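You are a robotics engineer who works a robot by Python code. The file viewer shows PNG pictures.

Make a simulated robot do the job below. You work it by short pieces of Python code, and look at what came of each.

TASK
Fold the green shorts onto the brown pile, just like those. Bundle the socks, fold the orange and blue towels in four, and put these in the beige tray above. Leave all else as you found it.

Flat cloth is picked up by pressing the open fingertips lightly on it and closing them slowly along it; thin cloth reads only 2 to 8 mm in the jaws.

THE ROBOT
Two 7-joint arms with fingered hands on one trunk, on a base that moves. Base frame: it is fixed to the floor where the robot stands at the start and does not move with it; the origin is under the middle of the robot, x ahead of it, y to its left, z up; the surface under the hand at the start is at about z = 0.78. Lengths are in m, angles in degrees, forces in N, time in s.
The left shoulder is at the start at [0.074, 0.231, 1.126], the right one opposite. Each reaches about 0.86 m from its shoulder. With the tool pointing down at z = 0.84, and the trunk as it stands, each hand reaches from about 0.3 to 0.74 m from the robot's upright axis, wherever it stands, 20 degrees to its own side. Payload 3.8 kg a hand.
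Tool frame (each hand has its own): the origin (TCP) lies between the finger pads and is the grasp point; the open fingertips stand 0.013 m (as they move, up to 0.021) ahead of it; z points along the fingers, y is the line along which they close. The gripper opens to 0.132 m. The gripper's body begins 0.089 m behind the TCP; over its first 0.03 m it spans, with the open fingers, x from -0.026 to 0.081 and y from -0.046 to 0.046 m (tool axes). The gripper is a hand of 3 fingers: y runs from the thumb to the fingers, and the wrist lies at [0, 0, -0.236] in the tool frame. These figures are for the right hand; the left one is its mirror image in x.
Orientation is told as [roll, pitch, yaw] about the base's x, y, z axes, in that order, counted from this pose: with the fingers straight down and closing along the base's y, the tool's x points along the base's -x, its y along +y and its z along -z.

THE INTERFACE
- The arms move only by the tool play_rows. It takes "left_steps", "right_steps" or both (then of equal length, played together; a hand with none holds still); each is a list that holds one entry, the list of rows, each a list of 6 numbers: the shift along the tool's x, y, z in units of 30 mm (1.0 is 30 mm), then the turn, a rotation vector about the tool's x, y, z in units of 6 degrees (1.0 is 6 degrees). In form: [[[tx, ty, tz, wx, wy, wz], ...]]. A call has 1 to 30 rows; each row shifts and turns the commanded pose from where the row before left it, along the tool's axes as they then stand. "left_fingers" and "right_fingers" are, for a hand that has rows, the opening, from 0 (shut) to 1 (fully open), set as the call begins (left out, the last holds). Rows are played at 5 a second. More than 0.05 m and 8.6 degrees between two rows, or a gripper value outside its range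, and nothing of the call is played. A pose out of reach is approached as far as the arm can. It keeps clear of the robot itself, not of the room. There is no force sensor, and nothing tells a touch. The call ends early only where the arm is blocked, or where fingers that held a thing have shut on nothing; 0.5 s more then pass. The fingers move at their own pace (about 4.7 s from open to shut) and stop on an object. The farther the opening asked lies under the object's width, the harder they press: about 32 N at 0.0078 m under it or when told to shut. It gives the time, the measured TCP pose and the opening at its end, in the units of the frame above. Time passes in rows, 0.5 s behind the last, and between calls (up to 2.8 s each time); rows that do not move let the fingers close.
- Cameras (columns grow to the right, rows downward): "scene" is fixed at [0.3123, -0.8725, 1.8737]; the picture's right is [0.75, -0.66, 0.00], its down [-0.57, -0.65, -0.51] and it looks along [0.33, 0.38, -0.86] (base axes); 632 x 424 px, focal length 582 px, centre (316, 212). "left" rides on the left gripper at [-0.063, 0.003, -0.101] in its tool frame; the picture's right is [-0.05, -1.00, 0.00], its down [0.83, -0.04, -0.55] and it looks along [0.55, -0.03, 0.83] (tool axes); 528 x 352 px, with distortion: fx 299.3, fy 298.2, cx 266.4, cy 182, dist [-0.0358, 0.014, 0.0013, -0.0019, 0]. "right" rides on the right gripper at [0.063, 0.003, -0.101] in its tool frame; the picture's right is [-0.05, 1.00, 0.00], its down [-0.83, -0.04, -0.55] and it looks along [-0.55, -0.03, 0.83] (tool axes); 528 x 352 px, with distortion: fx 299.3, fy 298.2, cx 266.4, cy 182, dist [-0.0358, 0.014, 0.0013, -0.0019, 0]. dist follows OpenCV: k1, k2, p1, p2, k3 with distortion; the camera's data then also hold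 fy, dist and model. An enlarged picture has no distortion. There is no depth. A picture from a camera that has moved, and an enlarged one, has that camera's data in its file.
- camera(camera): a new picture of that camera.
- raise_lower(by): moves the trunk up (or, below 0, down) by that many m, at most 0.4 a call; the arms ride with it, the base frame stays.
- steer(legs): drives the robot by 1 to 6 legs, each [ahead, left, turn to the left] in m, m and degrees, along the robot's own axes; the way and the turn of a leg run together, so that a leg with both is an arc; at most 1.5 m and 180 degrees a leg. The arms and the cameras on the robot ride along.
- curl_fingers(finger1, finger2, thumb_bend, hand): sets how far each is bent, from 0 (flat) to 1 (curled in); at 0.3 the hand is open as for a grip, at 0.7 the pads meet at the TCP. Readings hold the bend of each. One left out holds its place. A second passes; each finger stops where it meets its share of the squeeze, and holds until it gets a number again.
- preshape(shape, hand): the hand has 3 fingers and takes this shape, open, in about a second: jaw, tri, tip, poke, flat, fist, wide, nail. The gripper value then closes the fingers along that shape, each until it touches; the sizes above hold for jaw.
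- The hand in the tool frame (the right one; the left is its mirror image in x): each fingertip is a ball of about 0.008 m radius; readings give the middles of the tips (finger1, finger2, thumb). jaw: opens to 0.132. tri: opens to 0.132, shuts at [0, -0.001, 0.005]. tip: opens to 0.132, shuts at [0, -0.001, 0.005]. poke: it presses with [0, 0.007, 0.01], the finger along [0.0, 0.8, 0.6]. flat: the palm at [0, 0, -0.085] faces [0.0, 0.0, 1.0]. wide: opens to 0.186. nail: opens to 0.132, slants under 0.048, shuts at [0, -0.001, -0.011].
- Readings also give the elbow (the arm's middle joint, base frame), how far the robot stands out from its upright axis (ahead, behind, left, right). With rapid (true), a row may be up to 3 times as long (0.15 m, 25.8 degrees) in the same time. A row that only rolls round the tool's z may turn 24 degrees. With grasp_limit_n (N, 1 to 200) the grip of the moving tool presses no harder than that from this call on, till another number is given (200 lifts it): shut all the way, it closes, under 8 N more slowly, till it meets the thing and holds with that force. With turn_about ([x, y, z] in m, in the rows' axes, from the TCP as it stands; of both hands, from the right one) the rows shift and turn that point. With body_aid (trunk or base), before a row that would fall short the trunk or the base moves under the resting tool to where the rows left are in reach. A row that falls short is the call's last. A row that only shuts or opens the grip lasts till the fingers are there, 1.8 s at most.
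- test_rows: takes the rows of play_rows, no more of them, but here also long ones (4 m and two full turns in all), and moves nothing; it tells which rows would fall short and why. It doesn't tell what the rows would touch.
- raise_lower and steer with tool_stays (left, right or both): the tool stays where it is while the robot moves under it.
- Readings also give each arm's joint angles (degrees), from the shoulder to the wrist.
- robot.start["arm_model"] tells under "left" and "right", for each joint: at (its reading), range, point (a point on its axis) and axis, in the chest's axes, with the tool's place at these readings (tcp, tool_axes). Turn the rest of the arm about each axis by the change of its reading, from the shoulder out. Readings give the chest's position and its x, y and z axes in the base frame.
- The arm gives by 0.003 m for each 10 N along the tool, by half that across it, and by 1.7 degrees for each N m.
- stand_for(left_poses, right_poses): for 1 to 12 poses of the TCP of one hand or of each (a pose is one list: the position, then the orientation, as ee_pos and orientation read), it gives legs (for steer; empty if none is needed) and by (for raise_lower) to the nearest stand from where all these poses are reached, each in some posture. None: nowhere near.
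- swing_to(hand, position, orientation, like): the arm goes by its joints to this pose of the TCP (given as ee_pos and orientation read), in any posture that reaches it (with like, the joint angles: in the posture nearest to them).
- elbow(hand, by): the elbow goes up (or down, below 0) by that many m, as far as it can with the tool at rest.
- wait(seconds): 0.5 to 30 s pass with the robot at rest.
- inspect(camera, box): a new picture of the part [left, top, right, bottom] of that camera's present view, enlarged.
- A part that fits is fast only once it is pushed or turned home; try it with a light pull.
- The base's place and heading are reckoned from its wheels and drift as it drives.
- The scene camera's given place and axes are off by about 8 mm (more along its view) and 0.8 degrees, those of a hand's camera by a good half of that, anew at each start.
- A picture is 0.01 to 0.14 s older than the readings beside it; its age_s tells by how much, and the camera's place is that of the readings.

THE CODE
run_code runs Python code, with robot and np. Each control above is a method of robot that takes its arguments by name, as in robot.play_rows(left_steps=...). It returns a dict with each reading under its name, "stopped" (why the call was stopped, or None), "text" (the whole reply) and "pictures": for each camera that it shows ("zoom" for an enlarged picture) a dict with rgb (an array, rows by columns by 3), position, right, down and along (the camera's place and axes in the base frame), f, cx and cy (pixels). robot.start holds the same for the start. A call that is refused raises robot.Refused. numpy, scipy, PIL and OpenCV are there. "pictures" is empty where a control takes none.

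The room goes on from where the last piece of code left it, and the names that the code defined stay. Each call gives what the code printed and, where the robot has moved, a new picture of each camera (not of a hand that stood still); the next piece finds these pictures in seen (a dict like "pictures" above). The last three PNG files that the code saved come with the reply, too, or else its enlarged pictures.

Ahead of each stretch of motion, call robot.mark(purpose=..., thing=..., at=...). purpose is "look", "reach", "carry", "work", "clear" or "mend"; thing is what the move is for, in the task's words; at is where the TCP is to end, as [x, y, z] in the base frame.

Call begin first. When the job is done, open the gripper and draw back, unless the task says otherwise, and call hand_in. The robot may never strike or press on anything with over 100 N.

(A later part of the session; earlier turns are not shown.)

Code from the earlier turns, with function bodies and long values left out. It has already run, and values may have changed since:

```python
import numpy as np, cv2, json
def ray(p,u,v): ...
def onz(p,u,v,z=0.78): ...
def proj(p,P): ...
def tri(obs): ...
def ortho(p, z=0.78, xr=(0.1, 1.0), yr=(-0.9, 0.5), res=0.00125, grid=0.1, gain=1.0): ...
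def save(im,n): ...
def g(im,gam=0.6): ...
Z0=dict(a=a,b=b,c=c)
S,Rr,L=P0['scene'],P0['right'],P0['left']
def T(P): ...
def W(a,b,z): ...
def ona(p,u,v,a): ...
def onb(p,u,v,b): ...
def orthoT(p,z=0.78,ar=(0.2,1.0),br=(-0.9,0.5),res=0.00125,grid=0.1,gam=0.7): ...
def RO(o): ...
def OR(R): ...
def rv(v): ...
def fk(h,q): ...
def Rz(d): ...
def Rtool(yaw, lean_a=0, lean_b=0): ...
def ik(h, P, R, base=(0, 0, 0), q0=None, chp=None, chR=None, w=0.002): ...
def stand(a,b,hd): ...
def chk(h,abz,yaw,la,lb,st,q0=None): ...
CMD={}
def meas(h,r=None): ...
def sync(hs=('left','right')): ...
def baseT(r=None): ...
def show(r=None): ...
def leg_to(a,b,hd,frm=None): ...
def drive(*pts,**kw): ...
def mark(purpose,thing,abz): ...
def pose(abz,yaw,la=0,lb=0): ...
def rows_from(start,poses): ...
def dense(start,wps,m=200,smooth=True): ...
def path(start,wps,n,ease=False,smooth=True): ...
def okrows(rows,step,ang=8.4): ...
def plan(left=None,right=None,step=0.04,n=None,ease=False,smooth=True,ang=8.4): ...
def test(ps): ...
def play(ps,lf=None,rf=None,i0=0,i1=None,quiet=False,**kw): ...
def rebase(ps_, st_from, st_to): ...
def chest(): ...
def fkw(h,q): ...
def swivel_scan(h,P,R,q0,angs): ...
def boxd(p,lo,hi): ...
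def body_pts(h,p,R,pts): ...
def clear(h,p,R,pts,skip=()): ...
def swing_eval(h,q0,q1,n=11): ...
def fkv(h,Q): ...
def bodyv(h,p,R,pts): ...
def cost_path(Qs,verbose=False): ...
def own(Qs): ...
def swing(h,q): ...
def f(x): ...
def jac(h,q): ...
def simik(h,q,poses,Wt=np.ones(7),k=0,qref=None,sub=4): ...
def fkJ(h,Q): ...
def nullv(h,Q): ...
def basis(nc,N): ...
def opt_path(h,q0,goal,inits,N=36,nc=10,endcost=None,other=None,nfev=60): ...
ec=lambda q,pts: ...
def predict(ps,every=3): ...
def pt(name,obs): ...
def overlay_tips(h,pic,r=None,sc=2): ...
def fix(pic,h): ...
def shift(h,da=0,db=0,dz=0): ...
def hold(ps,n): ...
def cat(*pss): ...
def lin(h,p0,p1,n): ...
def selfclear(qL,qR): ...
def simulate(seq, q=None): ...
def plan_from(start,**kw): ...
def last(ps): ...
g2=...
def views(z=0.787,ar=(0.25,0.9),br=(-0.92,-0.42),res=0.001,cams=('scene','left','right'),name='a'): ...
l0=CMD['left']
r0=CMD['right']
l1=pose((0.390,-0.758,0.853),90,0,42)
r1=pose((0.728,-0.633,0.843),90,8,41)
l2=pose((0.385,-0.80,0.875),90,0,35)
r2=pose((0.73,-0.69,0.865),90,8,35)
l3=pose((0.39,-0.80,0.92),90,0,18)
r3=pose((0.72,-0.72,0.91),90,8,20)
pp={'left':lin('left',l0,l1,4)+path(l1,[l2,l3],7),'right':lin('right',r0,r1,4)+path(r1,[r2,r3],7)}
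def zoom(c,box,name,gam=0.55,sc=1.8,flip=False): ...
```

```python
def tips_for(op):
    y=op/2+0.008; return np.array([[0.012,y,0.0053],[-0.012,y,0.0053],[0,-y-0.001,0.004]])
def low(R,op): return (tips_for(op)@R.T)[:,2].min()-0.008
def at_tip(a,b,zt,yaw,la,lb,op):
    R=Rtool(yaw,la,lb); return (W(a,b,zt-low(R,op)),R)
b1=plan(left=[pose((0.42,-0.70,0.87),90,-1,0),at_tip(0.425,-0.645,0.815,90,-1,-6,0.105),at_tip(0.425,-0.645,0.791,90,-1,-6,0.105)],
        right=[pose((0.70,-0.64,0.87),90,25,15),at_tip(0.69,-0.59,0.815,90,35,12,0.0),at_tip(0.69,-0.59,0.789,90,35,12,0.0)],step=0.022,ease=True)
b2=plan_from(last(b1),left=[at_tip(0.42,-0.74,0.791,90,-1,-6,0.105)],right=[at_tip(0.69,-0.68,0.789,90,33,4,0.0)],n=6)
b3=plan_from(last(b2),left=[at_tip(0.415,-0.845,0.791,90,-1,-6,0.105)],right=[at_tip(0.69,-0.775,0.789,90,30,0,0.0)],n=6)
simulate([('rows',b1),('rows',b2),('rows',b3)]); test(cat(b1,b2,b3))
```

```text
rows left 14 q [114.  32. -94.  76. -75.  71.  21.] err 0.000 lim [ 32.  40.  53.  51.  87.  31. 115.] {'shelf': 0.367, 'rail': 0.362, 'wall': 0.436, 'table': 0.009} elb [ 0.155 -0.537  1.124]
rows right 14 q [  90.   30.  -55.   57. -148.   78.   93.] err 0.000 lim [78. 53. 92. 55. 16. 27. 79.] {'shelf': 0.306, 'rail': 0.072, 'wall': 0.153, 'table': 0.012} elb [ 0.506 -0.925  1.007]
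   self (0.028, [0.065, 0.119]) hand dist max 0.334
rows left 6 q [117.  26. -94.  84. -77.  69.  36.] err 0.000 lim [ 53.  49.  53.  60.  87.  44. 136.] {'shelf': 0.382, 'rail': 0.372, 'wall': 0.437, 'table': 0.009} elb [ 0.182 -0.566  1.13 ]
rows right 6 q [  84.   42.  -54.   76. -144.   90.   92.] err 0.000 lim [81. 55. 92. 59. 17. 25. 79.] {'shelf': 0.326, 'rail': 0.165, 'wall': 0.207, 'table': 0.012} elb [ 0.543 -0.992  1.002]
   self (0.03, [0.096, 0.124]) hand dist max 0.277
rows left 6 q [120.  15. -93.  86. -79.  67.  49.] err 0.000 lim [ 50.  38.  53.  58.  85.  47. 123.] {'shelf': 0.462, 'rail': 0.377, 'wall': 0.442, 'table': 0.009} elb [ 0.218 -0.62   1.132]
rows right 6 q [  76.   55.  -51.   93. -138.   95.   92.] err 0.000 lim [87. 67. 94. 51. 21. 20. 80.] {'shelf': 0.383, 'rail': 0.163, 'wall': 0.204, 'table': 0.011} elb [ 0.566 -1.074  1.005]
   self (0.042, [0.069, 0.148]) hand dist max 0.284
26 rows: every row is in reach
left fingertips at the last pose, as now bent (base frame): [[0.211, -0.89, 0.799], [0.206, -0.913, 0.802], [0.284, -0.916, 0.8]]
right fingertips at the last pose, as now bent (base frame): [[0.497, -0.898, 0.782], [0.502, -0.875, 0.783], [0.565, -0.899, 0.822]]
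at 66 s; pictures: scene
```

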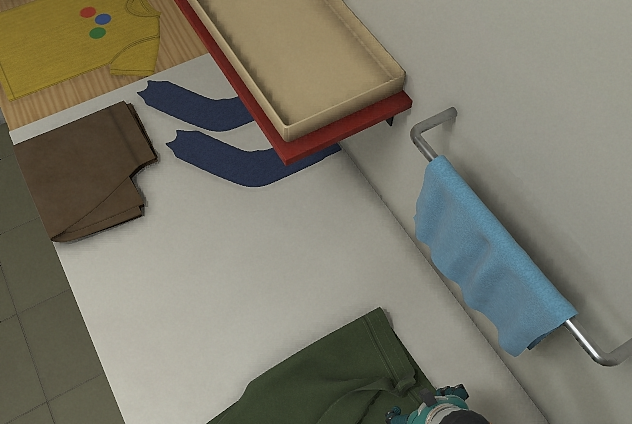

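```python
mark('mend','green shorts',(0.69,-0.775,0.805))
r=play(cat(b1,b2),lf=0.105,rf=0)
za=zoom('scene',[250,280,480,424],'a')
```

```text
t 70.8 stopped None base [ 0.042 -0.997 44.3  ] chest [-0.1238, -0.9664, 1.103]
  left tcp [0.4199, -0.7406, 0.8046] dev mm [-0.1, -0.6, 0.1] ang 0.4 z [-0.02, -0.1, -1.0] y [-1.0, 0.0, 0.02] open 0.1043 bend [0.38, 0.38, 0.39] 
     tips [[-0.0118, 0.0606, 0.0054], [0.0122, 0.0595, 0.0047], [0.0004, -0.0615, 0.0041]] q [117.3, 25.5, -94.1, 84.3, -77.6, 68.8, 35.9] elb [ 0.182 -0.567  1.131]
  right tcp [0.6901, -0.6809, 0.8073] dev mm [0.1, -0.9, 0.7] ang 0.1 z [0.54, 0.06, -0.84] y [-0.84, 0.04, -0.54] open 0.0 bend [0.74, 0.75, 0.75] 
     tips [[0.0119, -0.0029, 0.0027], [-0.0121, -0.002, 0.0015], [0.0002, -0.0004, -0.0003]] q [86.1, 43.2, -57.4, 76.4, -140.7, 88.6, 94.0] elb [ 0.547 -0.993  1.011]
at 71 s; pictures: scene, right, left, a.png
```

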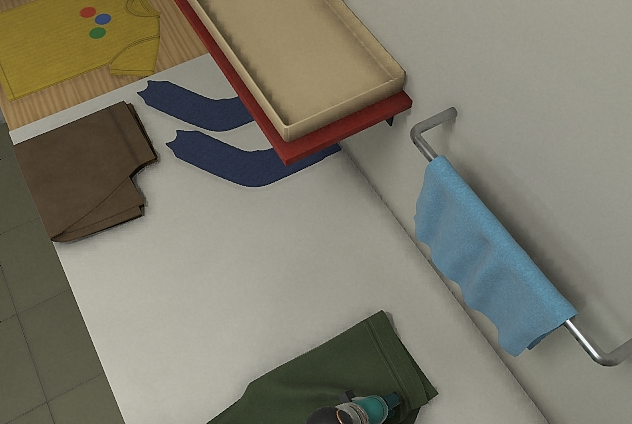

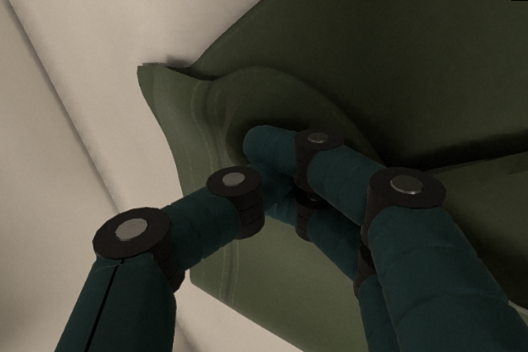

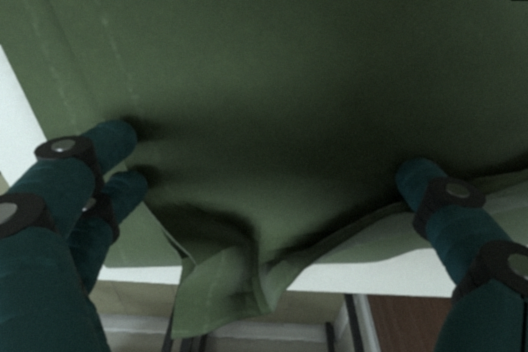

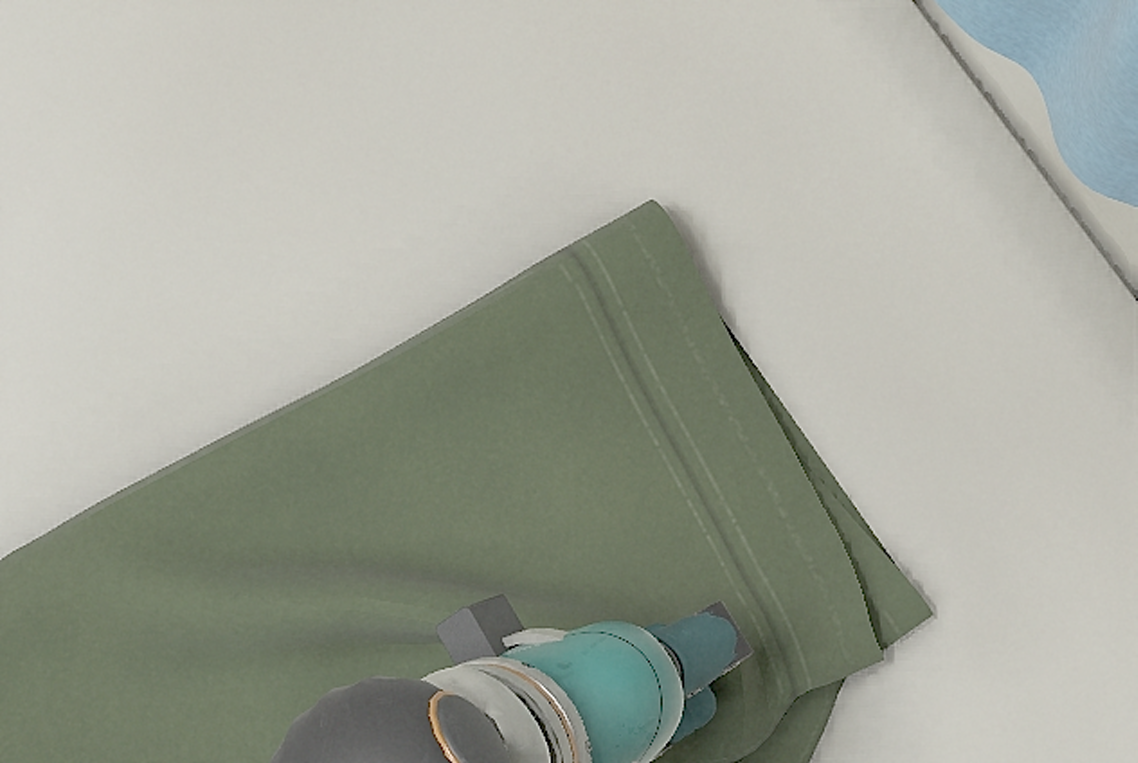

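```python
b3=plan(left=[at_tip(0.412,-0.85,0.792,90,-1,-4,0.105)],right=[at_tip(0.68,-0.775,0.792,90,30,0,0.0)],n=6)
b4=plan_from(last(b3),left=[pose((0.41,-0.86,0.84),90,0,0),pose((0.42,-0.72,0.95),90,0,0)],right=[pose((0.675,-0.80,0.85),90,22,0),pose((0.60,-0.84,0.95),90,0,0)],step=0.03)
simulate([('rows',b3),('rows',b4)])
r=play(cat(b3,b4),rf=0.055)
views()
```

```text
rows left 6 q [121.  13. -94.  86. -79.  68.  51.] err 0.000 lim [ 49.  36.  53.  57.  85.  47. 121.] {'shelf': 0.464, 'rail': 0.377, 'wall': 0.442, 'table': 0.01} elb [ 0.222 -0.628  1.137]
rows right 6 q [  79.   57.  -55.   95. -135.   94.   96.] err 0.000 lim [85. 68. 90. 49. 24. 21. 76.] {'shelf': 0.384, 'rail': 0.165, 'wall': 0.208, 'table': 0.012} elb [ 0.57  -1.074  1.016]
   self (0.041, [0.066, 0.149]) hand dist max 0.278
rows left 12 q [130.  31. -87.  86. -71.  83.  36.] err 0.000 lim [ 39.  35.  54.  54.  85.  32. 117.] {'shelf': 0.429, 'rail': 0.354, 'wall': 0.442, 'table': 0.036} elb [ 0.164 -0.568  1.215]
rows right 12 q [ 84.  69. -36. 100. -92. 111.  93.] err 0.000 lim [86. 78. 94. 44. 33.  4. 78.] {'shelf': 0.448, 'rail': 0.136, 'wall': 0.209, 'table': 0.027} elb [ 0.583 -1.12   1.081]
   self (0.057, [0.06, 0.169]) hand dist max 0.279
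t 76.1 stopped None base [ 0.042 -0.997 44.3  ] chest [-0.1242, -0.9665, 1.1047]
  left tcp [0.4201, -0.7199, 0.9496] dev mm [0.1, 0.1, -0.4] ang 0.2 z [0.0, -0.0, -1.0] y [-1.0, 0.0, 0.0] open 0.1043 bend [0.38, 0.38, 0.39] 
     tips [[-0.0118, 0.0606, 0.0054], [0.0122, 0.0595, 0.0047], [0.0004, -0.0615, 0.0041]] q [129.6, 31.2, -87.2, 85.7, -70.8, 82.3, 35.8] elb [ 0.164 -0.568  1.216]
  right tcp [0.5996, -0.8394, 0.9509] dev mm [-0.4, 0.6, 0.9] ang 0.5 z [0.01, -0.0, -1.0] y [-1.0, -0.01, -0.01] open 0.0549 bend [0.53, 0.53, 0.54] 
     tips [[0.0123, 0.0359, 0.0046], [-0.0117, 0.0363, 0.0042], [-0.0003, -0.0364, 0.004]] q [90.8, 73.7, -48.6, 100.6, -86.9, 103.2, 92.4] elb [ 0.583 -1.129  1.118]
at 76 s; pictures: scene, right, left, a.png
```

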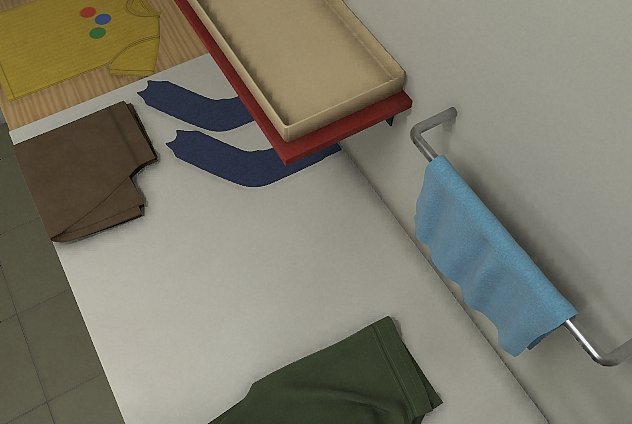

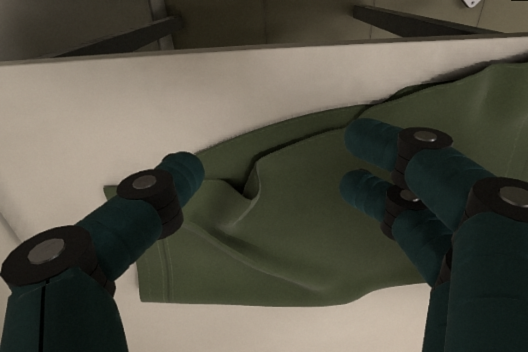

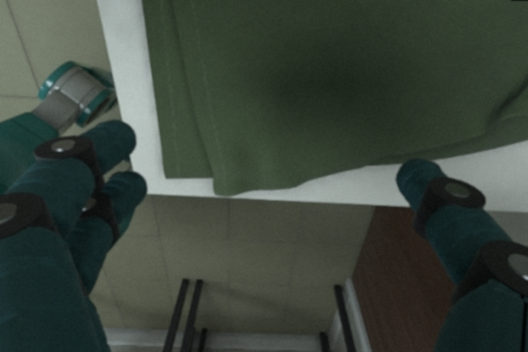

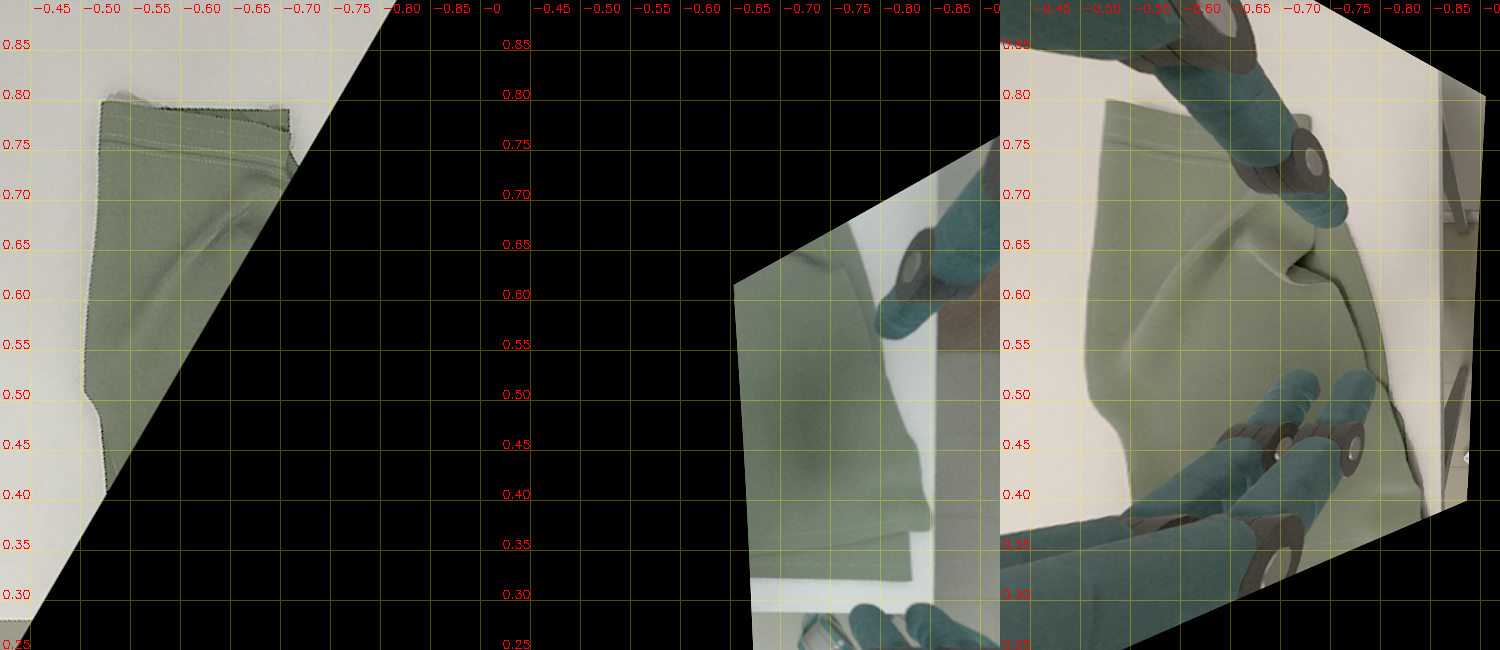

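```python
P9={c:robot.camera(camera=c)['pictures'][c] for c in('scene','left','right')}
sa=Z0['a']; rb=fix(Z0['b'],'right')
pt('top leg corner',[(sa,339,294),(rb,197,252)])
pt('low leg corner',[(sa,333,317),(rb,182,236)])
pt('waist right',[(sa,366,183),(rb,262,324)])
pt('green hem ref',[(S,93,292),(fix(Rr,'right'),348.5,13)])
zs=zoom('scene',[0,90,180,250],'a',gam=0.5)
save(orthoT(zs,z=0.80,ar=(0.24,0.62),br=(-0.1,0.32),res=0.0005,grid=0.05,gam=0.5),'b')
l1z=fix(Z0['left1'],'right')
pt('waist left top',[(sa,291,48),(l1z,527-433/2,353-624/2)])
pt('waist left 2nd',[(sa,305,54),(l1z,527-470/2,353-655/2)])
pt('sock2 toe',[(sa,323,29),(l1z,527-540/2,353-630/2)])
```

```text
top leg corner [0.4836, -0.0459, 0.7994] [0.004 0.004]
low leg corner [0.47, -0.0662, 0.7998] [0.005 0.005]
waist right [0.5508, 0.0531, 0.8] [0. 0.]
green hem ref [0.3188, -0.1795, 0.786] [0.003 0.003]
waist left top [0.545, 0.2406, 0.8058] [0.005 0.005]
waist left 2nd [0.5564, 0.2422, 0.7894] [0.004 0.004]
sock2 toe [0.5847, 0.2713, 0.7823] [0.005 0.005]
at 76 s; pictures: a.png, b.png
```

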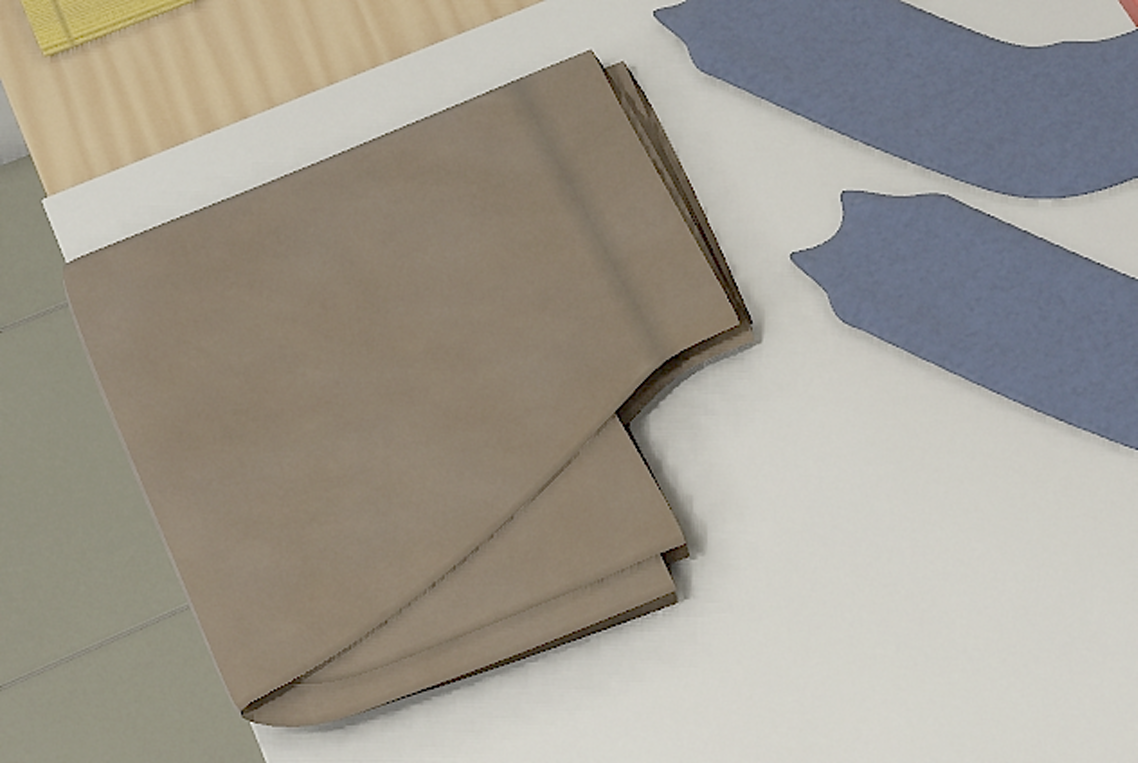

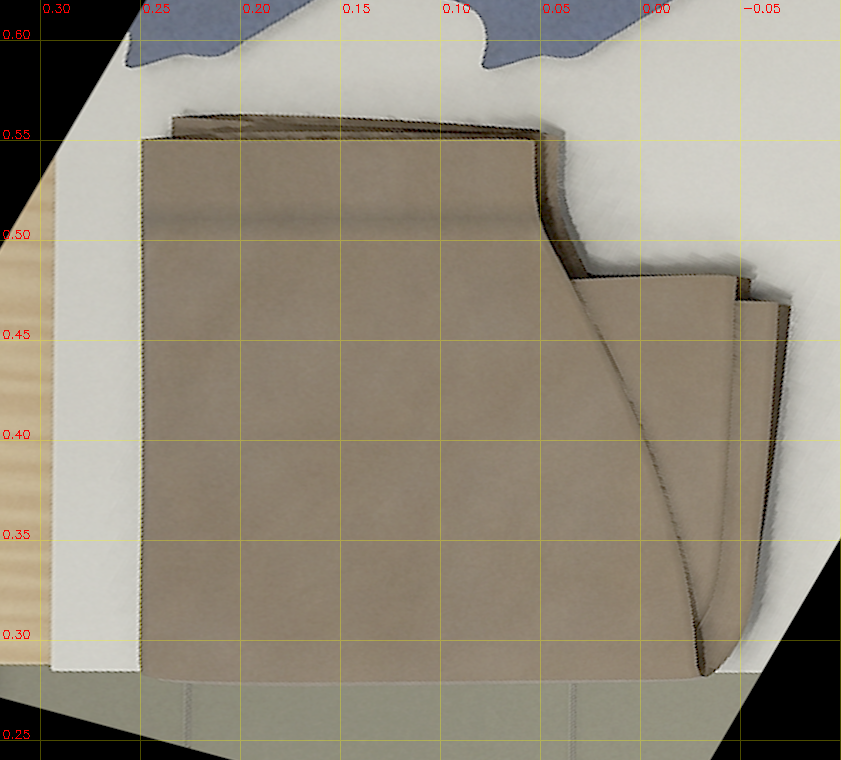

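```python
mark('reach','green shorts',(0.52,-0.775,0.80))
r=drive((-0.05,-0.66,0))
pp=plan(left=[pose((0.52,-0.55,0.89),90)],right=[pose((0.52,-0.775,0.89),90)],step=0.03,ease=True)
simulate([('rows',pp)]); test(pp)
```

```text
[[0.042982272486984476, 0.3560159438482163, -44.3]]
t 80.0 stopped None base [-0.052 -0.662  1.   ] chest [-0.1429, -0.6453, 1.1044]
  left tcp [0.4161, -0.7227, 0.95] dev mm [0.0, 0.0, 0.0] ang 0.0 z [-0.0, -0.0, -1.0] y [-0.73, 0.69, 0.0] open 0.1043 bend [0.38, 0.38, 0.39] 
     tips [[-0.0118, 0.0606, 0.0054], [0.0122, 0.0595, 0.0047], [0.0004, -0.0615, 0.0041]] q [129.7, 31.1, -87.1, 85.7, -70.8, 82.4, 35.9] elb [ 0.333 -0.437  1.216]
  right tcp [0.4647, -0.9335, 0.9507] dev mm [0.0, 0.0, 0.0] ang 0.0 z [0.0, -0.01, -1.0] y [-0.73, 0.68, -0.01] open 0.0549 bend [0.53, 0.53, 0.54] 
     tips [[0.0123, 0.0359, 0.0046], [-0.0117, 0.0363, 0.0042], [-0.0003, -0.0364, 0.004]] q [90.8, 73.7, -48.5, 100.6, -86.9, 103.3, 92.3] elb [ 0.254 -1.132  1.118]
rows left 9 q [121.  48. -95.  81. -74.  77.  54.] err 0.000 lim [ 41.  56.  52.  57.  90.  33. 118.] {'shelf': 0.247, 'rail': 0.26, 'wall': 0.342, 'table': 0.095} elb [ 0.327 -0.329  1.185]
rows right 9 q [ 98.  47. -58.  83. -97.  99.  57.] err 0.000 lim [72. 70. 89. 44. 67. 12. 82.] {'shelf': 0.451, 'rail': 0.26, 'wall': 0.342, 'table': 0.095} elb [ 0.335 -1.006  1.081]
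   self (0.101, [0.104, 0.145]) hand dist max 0.225
9 rows: every row is in reach
left fingertips at the last pose, as now bent (base frame): [[0.348, -0.616, 0.885], [0.344, -0.64, 0.885], [0.467, -0.651, 0.886]]
right fingertips at the last pose, as now bent (base frame): [[0.325, -0.865, 0.885], [0.33, -0.841, 0.885], [0.399, -0.867, 0.886]]
at 80 s; pictures: scene, right, left
```

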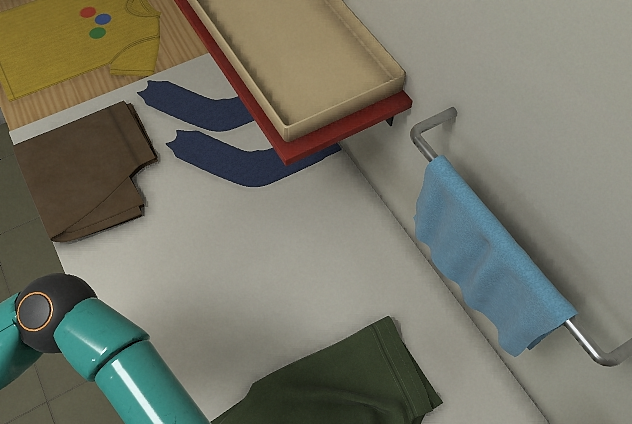

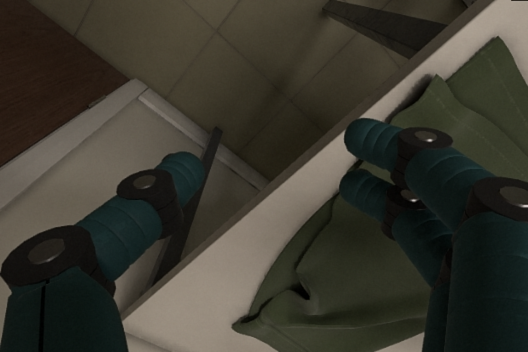

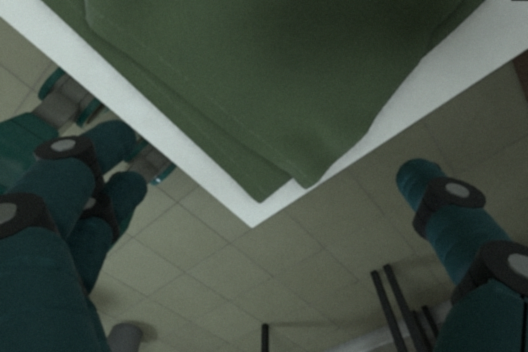

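```python
r=play(pp,lf=0.06,rf=0.06)
views(ar=(0.3,0.75),br=(-0.9,-0.45),res=0.001,z=0.786)
```

```text
t 82.2 stopped None base [-0.052 -0.662  1.   ] chest [-0.1429, -0.6454, 1.1044]
  left tcp [0.5198, -0.5497, 0.8896] dev mm [-0.2, 0.3, -0.4] ang 0.3 z [-0.0, -0.0, -1.0] y [-1.0, 0.0, 0.0] open 0.0592 bend [0.52, 0.52, 0.52] 
     tips [[-0.0115, 0.0378, 0.0049], [0.0123, 0.0379, 0.0051], [0.0, -0.0393, 0.0035]] q [120.0, 48.6, -94.0, 81.0, -74.4, 77.8, 54.4] elb [ 0.327 -0.328  1.181]
  right tcp [0.5209, -0.7747, 0.8906] dev mm [0.9, 0.3, 0.6] ang 0.2 z [-0.0, -0.0, -1.0] y [-1.0, -0.0, 0.0] open 0.0595 bend [0.52, 0.52, 0.52] 
     tips [[0.0119, 0.0363, 0.0049], [-0.0122, 0.0382, 0.0045], [-0.0001, -0.0388, 0.0042]] q [98.0, 46.5, -57.8, 82.9, -97.3, 99.7, 56.8] elb [ 0.336 -1.004  1.081]
at 82 s; pictures: scene, right, left, a.png
```

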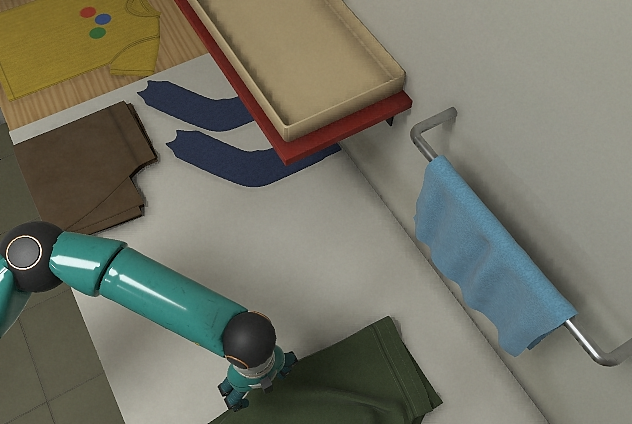

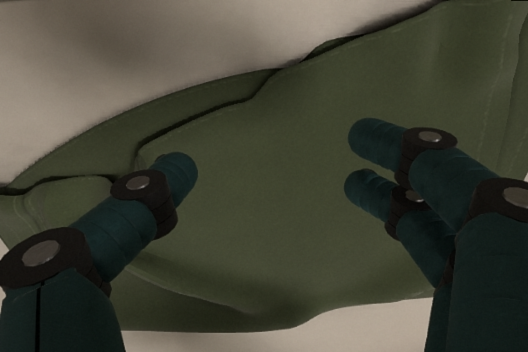

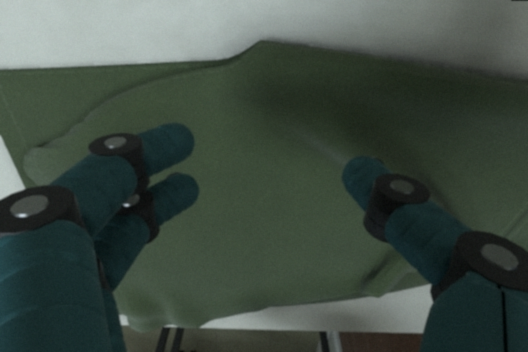

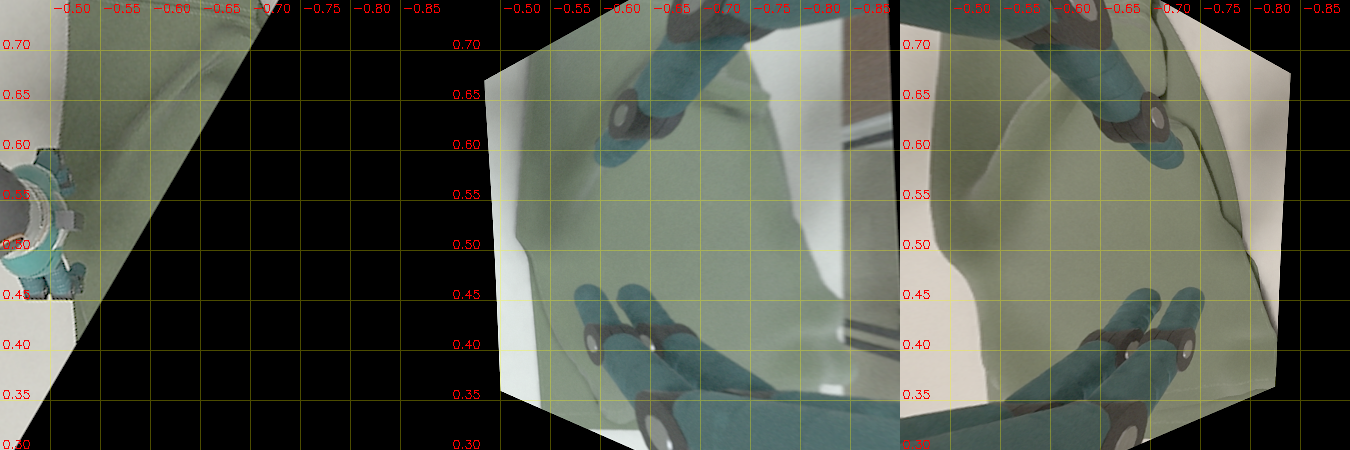

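```python
pp=plan(left=[pose((0.523,-0.548,0.83),90,-1),pose((0.523,-0.548,0.797),90,-1)],right=[pose((0.523,-0.757,0.83),90,-1),pose((0.523,-0.757,0.795),90,-1)],step=0.02,ease=True)
r=play(pp)
```

```text
t 84.1 stopped None base [-0.052 -0.662  1.   ] chest [-0.1436, -0.6452, 1.1052]
  left tcp [0.5233, -0.548, 0.7988] dev mm [0.3, -0.0, 1.8] ang 0.4 z [-0.01, -0.01, -1.0] y [-1.0, 0.0, 0.01] open 0.0595 bend [0.52, 0.52, 0.52] 
     tips [[-0.0115, 0.0378, 0.0049], [0.0123, 0.0379, 0.0051], [0.0006, -0.038, 0.0039]] q [112.5, 44.3, -97.8, 77.1, -78.0, 69.6, 53.1] elb [ 0.337 -0.339  1.134]
  right tcp [0.5233, -0.7566, 0.7963] dev mm [0.3, 0.4, 1.3] ang 0.2 z [-0.02, -0.0, -1.0] y [-1.0, -0.0, 0.02] open 0.0598 bend [0.52, 0.52, 0.52] 
     tips [[0.0119, 0.0363, 0.0049], [-0.0122, 0.0382, 0.0045], [-0.0001, -0.0388, 0.0042]] q [91.8, 40.5, -62.3, 77.4, -103.1, 91.4, 55.3] elb [ 0.335 -0.984  1.036]
at 84 s; pictures: scene, right, left
```

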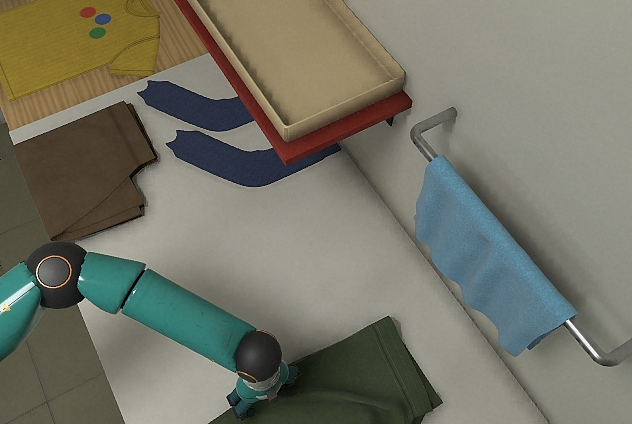

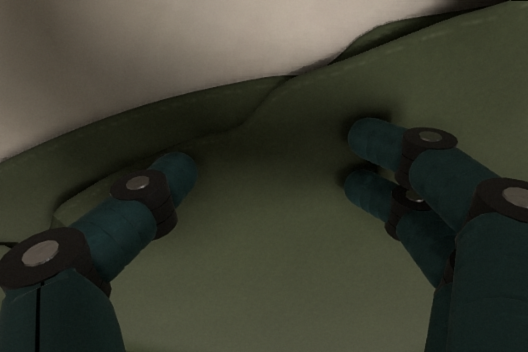

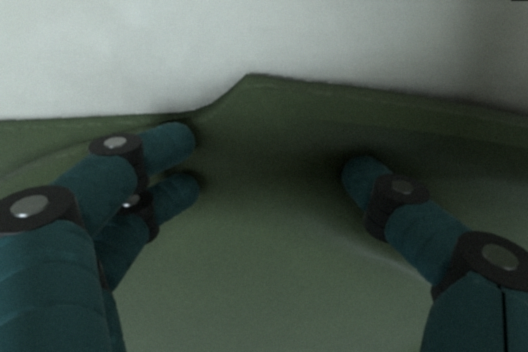

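```python
mark('work','green shorts',(0.523,-0.757,0.795))
pp=hold({'left':[shift('left',dz=-0.0015)],'right':[shift('right',dz=-0.0017)]},12)
r=play(pp,lf=0,rf=0)
za=zoom('right',[130,0,400,260],'a',gam=0.45);zb=zoom('left',[130,0,400,260],'b',gam=0.45)
```

```text
t 87.2 stopped None base [-0.052 -0.662  1.   ] chest [-0.1442, -0.6454, 1.1051]
  left tcp [0.5226, -0.5491, 0.7993] dev mm [-0.4, -1.1, 3.8] ang 0.2 z [-0.02, -0.0, -1.0] y [-1.0, 0.0, 0.02] open 0.0115 bend [0.71, 0.71, 0.6] 
     tips [[-0.0121, 0.0031, 0.0061], [0.0116, 0.0057, 0.0051], [0.0001, -0.026, 0.0047]] q [112.5, 44.0, -97.8, 76.8, -77.9, 69.9, 53.0] elb [ 0.337 -0.34   1.134]
  right tcp [0.5228, -0.7561, 0.7971] dev mm [-0.2, 0.9, 3.8] ang 0.2 z [-0.01, -0.0, -1.0] y [-1.0, -0.0, 0.01] open 0.0066 bend [0.69, 0.68, 0.66] 
     tips [[0.0125, 0.0091, 0.0062], [-0.0119, 0.0098, 0.0065], [0.0004, -0.0174, 0.0044]] q [91.9, 40.5, -62.2, 77.4, -103.1, 91.3, 55.3] elb [ 0.335 -0.984  1.036]
at 88 s; pictures: scene, right, left, a.png, b.png
```

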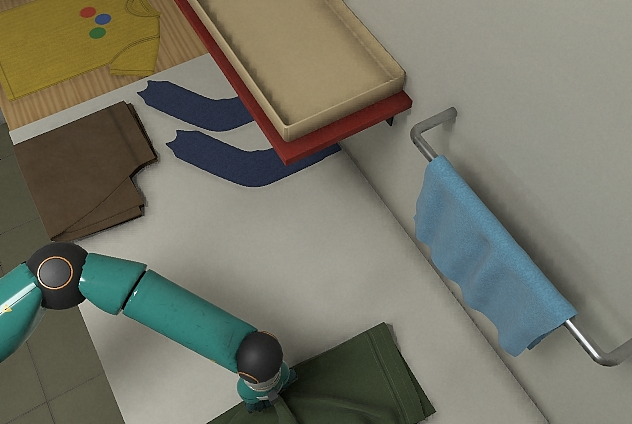

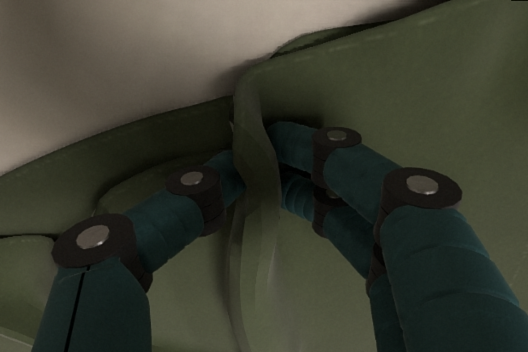

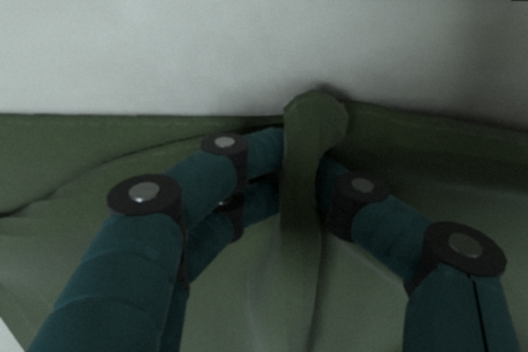

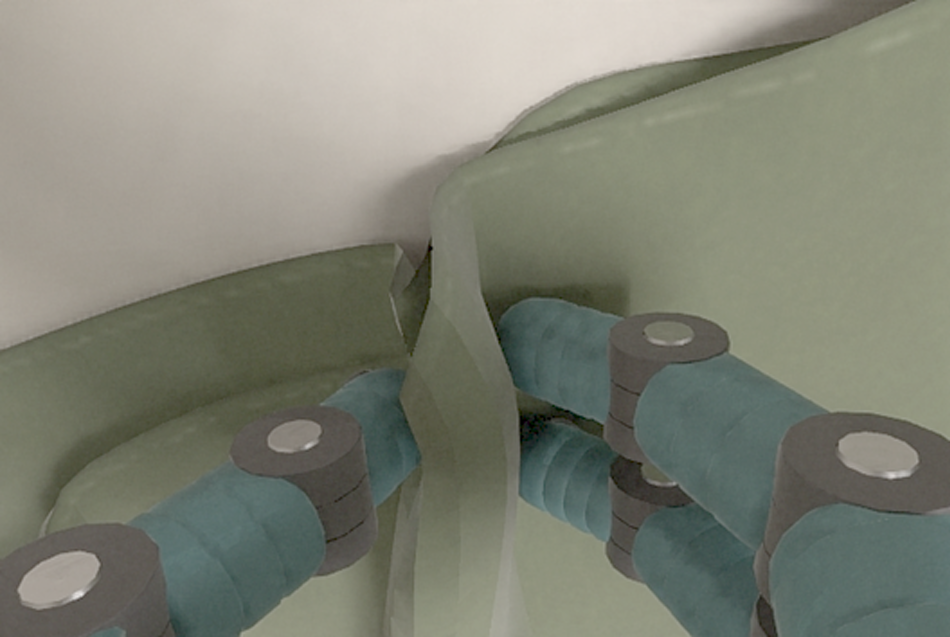

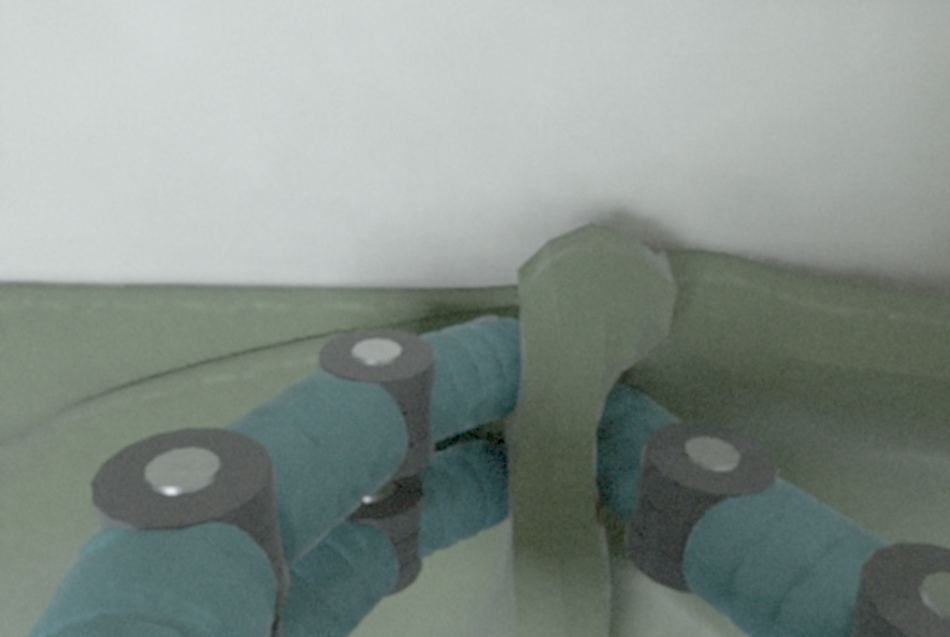

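```python
mark('carry','green shorts',(0.30,0.0,0.83))
pp=plan(left=[pose((0.523,-0.546,0.88),90,0),pose((0.545,-0.545,1.0),90,8),pose((0.59,-0.545,1.105),90,22)],right=[pose((0.523,-0.759,0.88),90,0),pose((0.545,-0.76,1.0),90,8),pose((0.59,-0.76,1.105),90,22)],step=0.024,ease=True)
simulate([('rows',pp)]); test(pp)
r=play(pp)
```

```text
rows left 18 q [138.  51. -91.  73. -79.  83.  50.] err 0.000 lim [ 32.  67.  49.  62.  85.  32. 118.] {'shelf': 0.211, 'rail': 0.206, 'wall': 0.294, 'table': 0.011} elb [ 0.293 -0.336  1.275]
rows right 18 q [ 119.   46.  -55.   74. -104.  103.   52.] err 0.000 lim [ 51.  64.  85.  61.  60.  11. 114.] {'shelf': 0.433, 'rail': 0.206, 'wall': 0.294, 'table': 0.009} elb [ 0.336 -0.972  1.193]
   self (0.106, [0.135, 0.135]) hand dist max 0.215
18 rows: every row is in reach
left fingertips at the last pose, as now bent (base frame): [[0.48, -0.636, 1.102], [0.474, -0.66, 1.102], [0.494, -0.651, 1.111]]
right fingertips at the last pose, as now bent (base frame): [[0.429, -0.87, 1.098], [0.433, -0.846, 1.097], [0.45, -0.862, 1.108]]
t 92.0 stopped None base [-0.052 -0.662  1.   ] chest [-0.1427, -0.6453, 1.1047]
  left tcp [0.5895, -0.5466, 1.1041] dev mm [-0.5, -1.6, -0.9] ang 0.4 z [0.37, -0.0, -0.93] y [-0.93, 0.0, -0.37] open 0.0088 bend [0.74, 0.74, 0.62] 
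     tips [[-0.0122, -0.0012, 0.004], [0.0122, 0.0003, 0.0037], [0.0, -0.0201, 0.0026]] q [138.4, 51.3, -91.2, 73.5, -78.7, 82.6, 50.2] elb [ 0.294 -0.337  1.276]
  right tcp [0.5897, -0.7584, 1.1046] dev mm [-0.3, 1.6, -0.4] ang 0.4 z [0.37, 0.0, -0.93] y [-0.93, -0.0, -0.37] open 0.0053 bend [0.71, 0.71, 0.65] 
     tips [[0.0122, 0.0042, 0.0055], [-0.0117, 0.006, 0.0055], [-0.0001, -0.0159, 0.0029]] q [120.9, 47.3, -58.5, 74.3, -100.6, 100.8, 52.4] elb [ 0.334 -0.975  1.202]
at 92 s; pictures: scene, right, left
```

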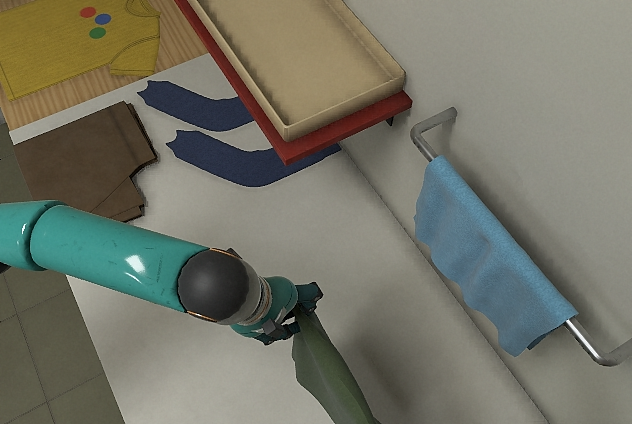

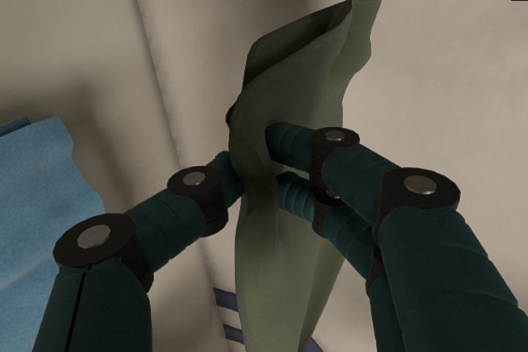

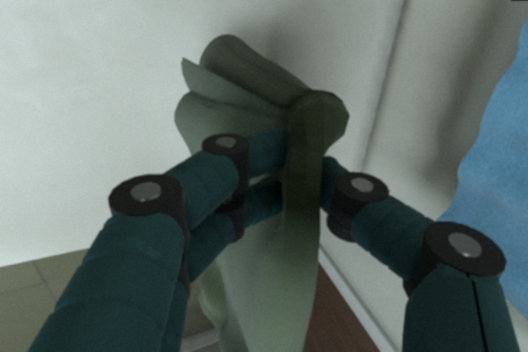

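```python
r=drive((-0.19,0.097,1.0))
za=zoom('scene',[0,0,260,260],'a')
views(z=0.803,ar=(0.2,0.7),br=(-0.15,0.4),res=0.001,cams=('left','right'),name='b')
```

```text
[[-0.12473713848200196, 0.7609720443802088, 0.0]]
t 102.2 stopped None base [-0.184  0.103  0.   ] chest [-0.1289, 0.1334, 1.1047]
  left tcp [0.4564, 0.2113, 1.1052] dev mm [0.0, 0.0, 0.0] ang 0.0 z [0.37, -0.0, -0.93] y [-0.93, 0.02, -0.37] open 0.0088 bend [0.74, 0.74, 0.62] 
     tips [[-0.0122, -0.0012, 0.004], [0.0122, 0.0003, 0.0037], [0.0, -0.0201, 0.0026]] q [138.5, 51.3, -91.2, 73.5, -78.8, 82.6, 50.2] elb [0.164 0.426 1.276]
  right tcp [0.453, -0.0006, 1.1048] dev mm [0.0, 0.0, 0.0] ang 0.0 z [0.37, -0.0, -0.93] y [-0.93, 0.01, -0.37] open 0.0053 bend [0.71, 0.71, 0.65] 
     tips [[0.0122, 0.0042, 0.0055], [-0.0117, 0.006, 0.0055], [-0.0001, -0.0159, 0.0029]] q [120.9, 47.3, -58.5, 74.3, -100.6, 100.7, 52.5] elb [ 0.194 -0.213  1.202]
at 103 s; pictures: scene, right, left, a.png, b.png
```

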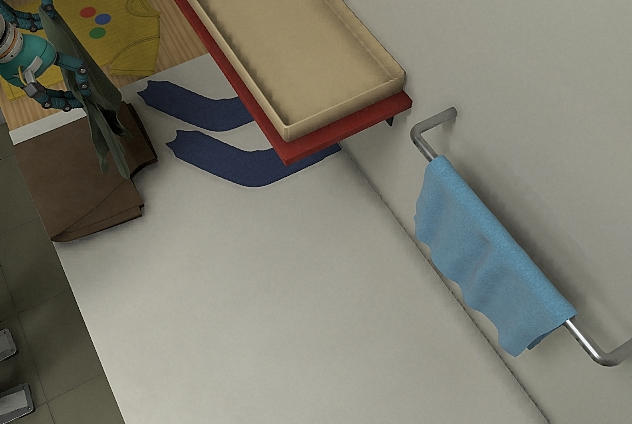

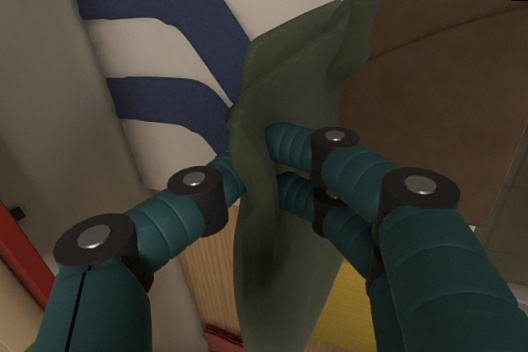

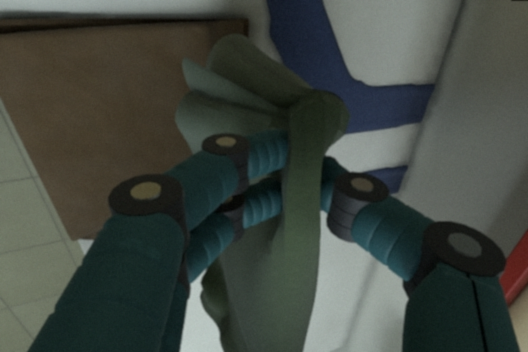

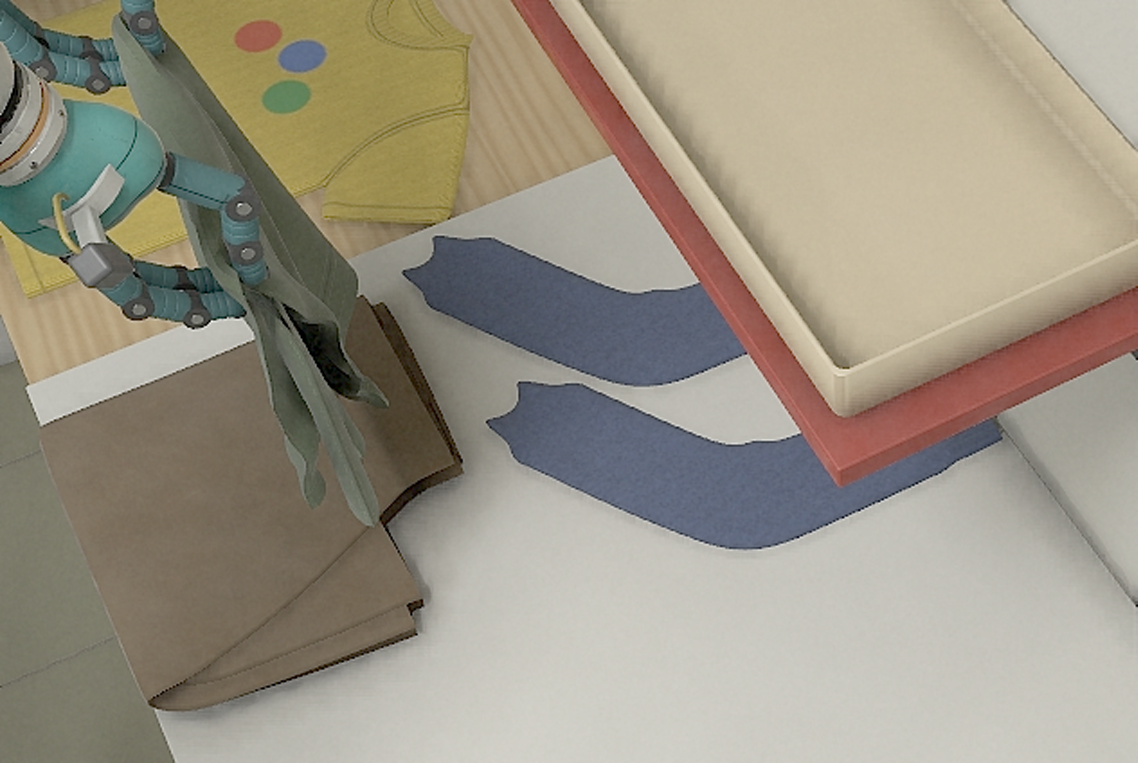

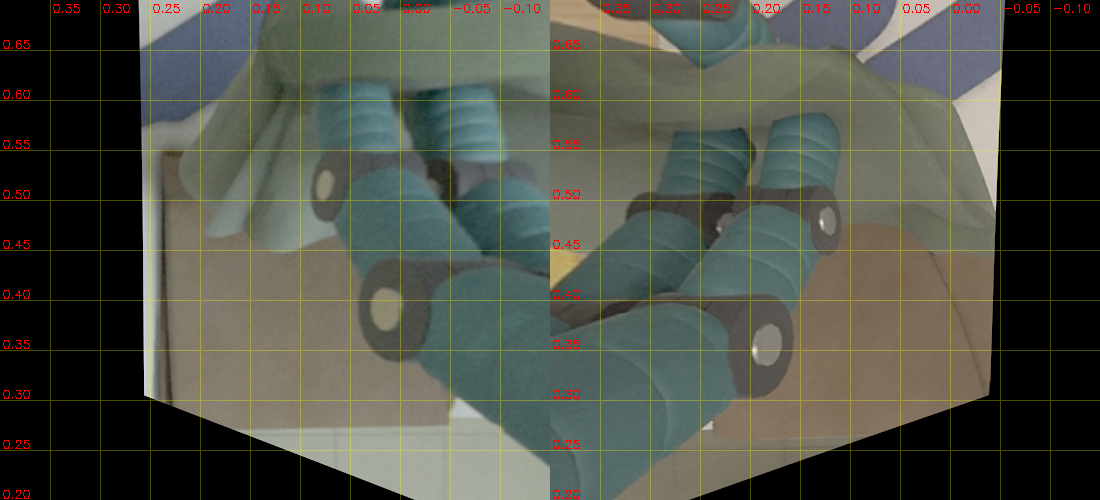

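```python
print('scene view of right pinch',T(onz(za,250/1.8,290/1.8,1.102)),'left',T(onz(za,135/1.8,62/1.8,1.102)))
def pair(a,b,z,la,half=0.1075,rot=1.3,yaw=90):
    c,sn=np.cos(np.radians(rot)),np.sin(np.radians(rot)); out=[]
    for sg in(1,-1):
        out.append((W(a-sg*half*sn,b+sg*half*c,z),Rz(rot)@Rtool(yaw,la,0)))
    return out
def pplan(wps,start=None,**kw):
    return plan_from(start or {},left=[w[0] for w in wps],right=[w[1] for w in wps],**kw)
d1=pplan([pair(0.505,0.098,1.095,25),pair(0.515,0.098,1.06,27),pair(0.47,0.096,1.0,32)],step=0.018,ease=True)
d2=pplan([pair(0.39,0.094,0.915,44),pair(0.315,0.092,0.842,55)],start=last(d1),step=0.018,ease=True)
simulate([('rows',d1),('rows',d2)]); test(cat(d1,d2))
```

```text
scene view of right pinch [ 0.472 -0.008  1.102] left [0.472 0.216 1.102]
rows left 14 q [132.  53. -98.  91. -97.  66.  71.] err 0.000 lim [ 32.  68.  49.  53.  67.  33. 101.] {'shelf': 0.143, 'rail': 0.656, 'wall': 0.378, 'table': 0.205} elb [0.174 0.444 1.243]
rows right 14 q [ 108.   53.  -62.   91. -114.   85.   60.] err 0.000 lim [ 49.  67.  85.  53.  50.  15. 112.] {'shelf': 0.138, 'rail': 0.473, 'wall': 0.373, 'table': 0.205} elb [ 0.189 -0.261  1.14 ]
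   self (0.109, [0.125, 0.13]) hand dist max 0.215
rows left 16 q [ 114.   46. -112.  133. -158.   92.  130.] err 0.000 lim [38. 69. 35. 11.  6. 23. 42.] {'shelf': 0.203, 'rail': 0.683, 'wall': 0.435, 'table': 0.034} elb [0.204 0.432 1.14 ]
rows right 16 q [  85.   57.  -83.  136. -164.   93.  102.] err 0.021 lim [63. 77. 64.  8.  0. 22. 70.] {'shelf': 0.198, 'rail': 0.509, 'wall': 0.43, 'table': 0.031} elb [ 0.15  -0.313  1.033]
   self (0.111, [0.11, 0.126]) hand dist max 0.215
30 rows: every row is in reach
left fingertips at the last pose, as now bent (base frame): [[0.351, 0.148, 0.84], [0.345, 0.125, 0.84], [0.359, 0.135, 0.857]]
right fingertips at the last pose, as now bent (base frame): [[0.308, -0.087, 0.836], [0.311, -0.063, 0.834], [0.32, -0.077, 0.853]]
at 104 s; pictures: scene
```

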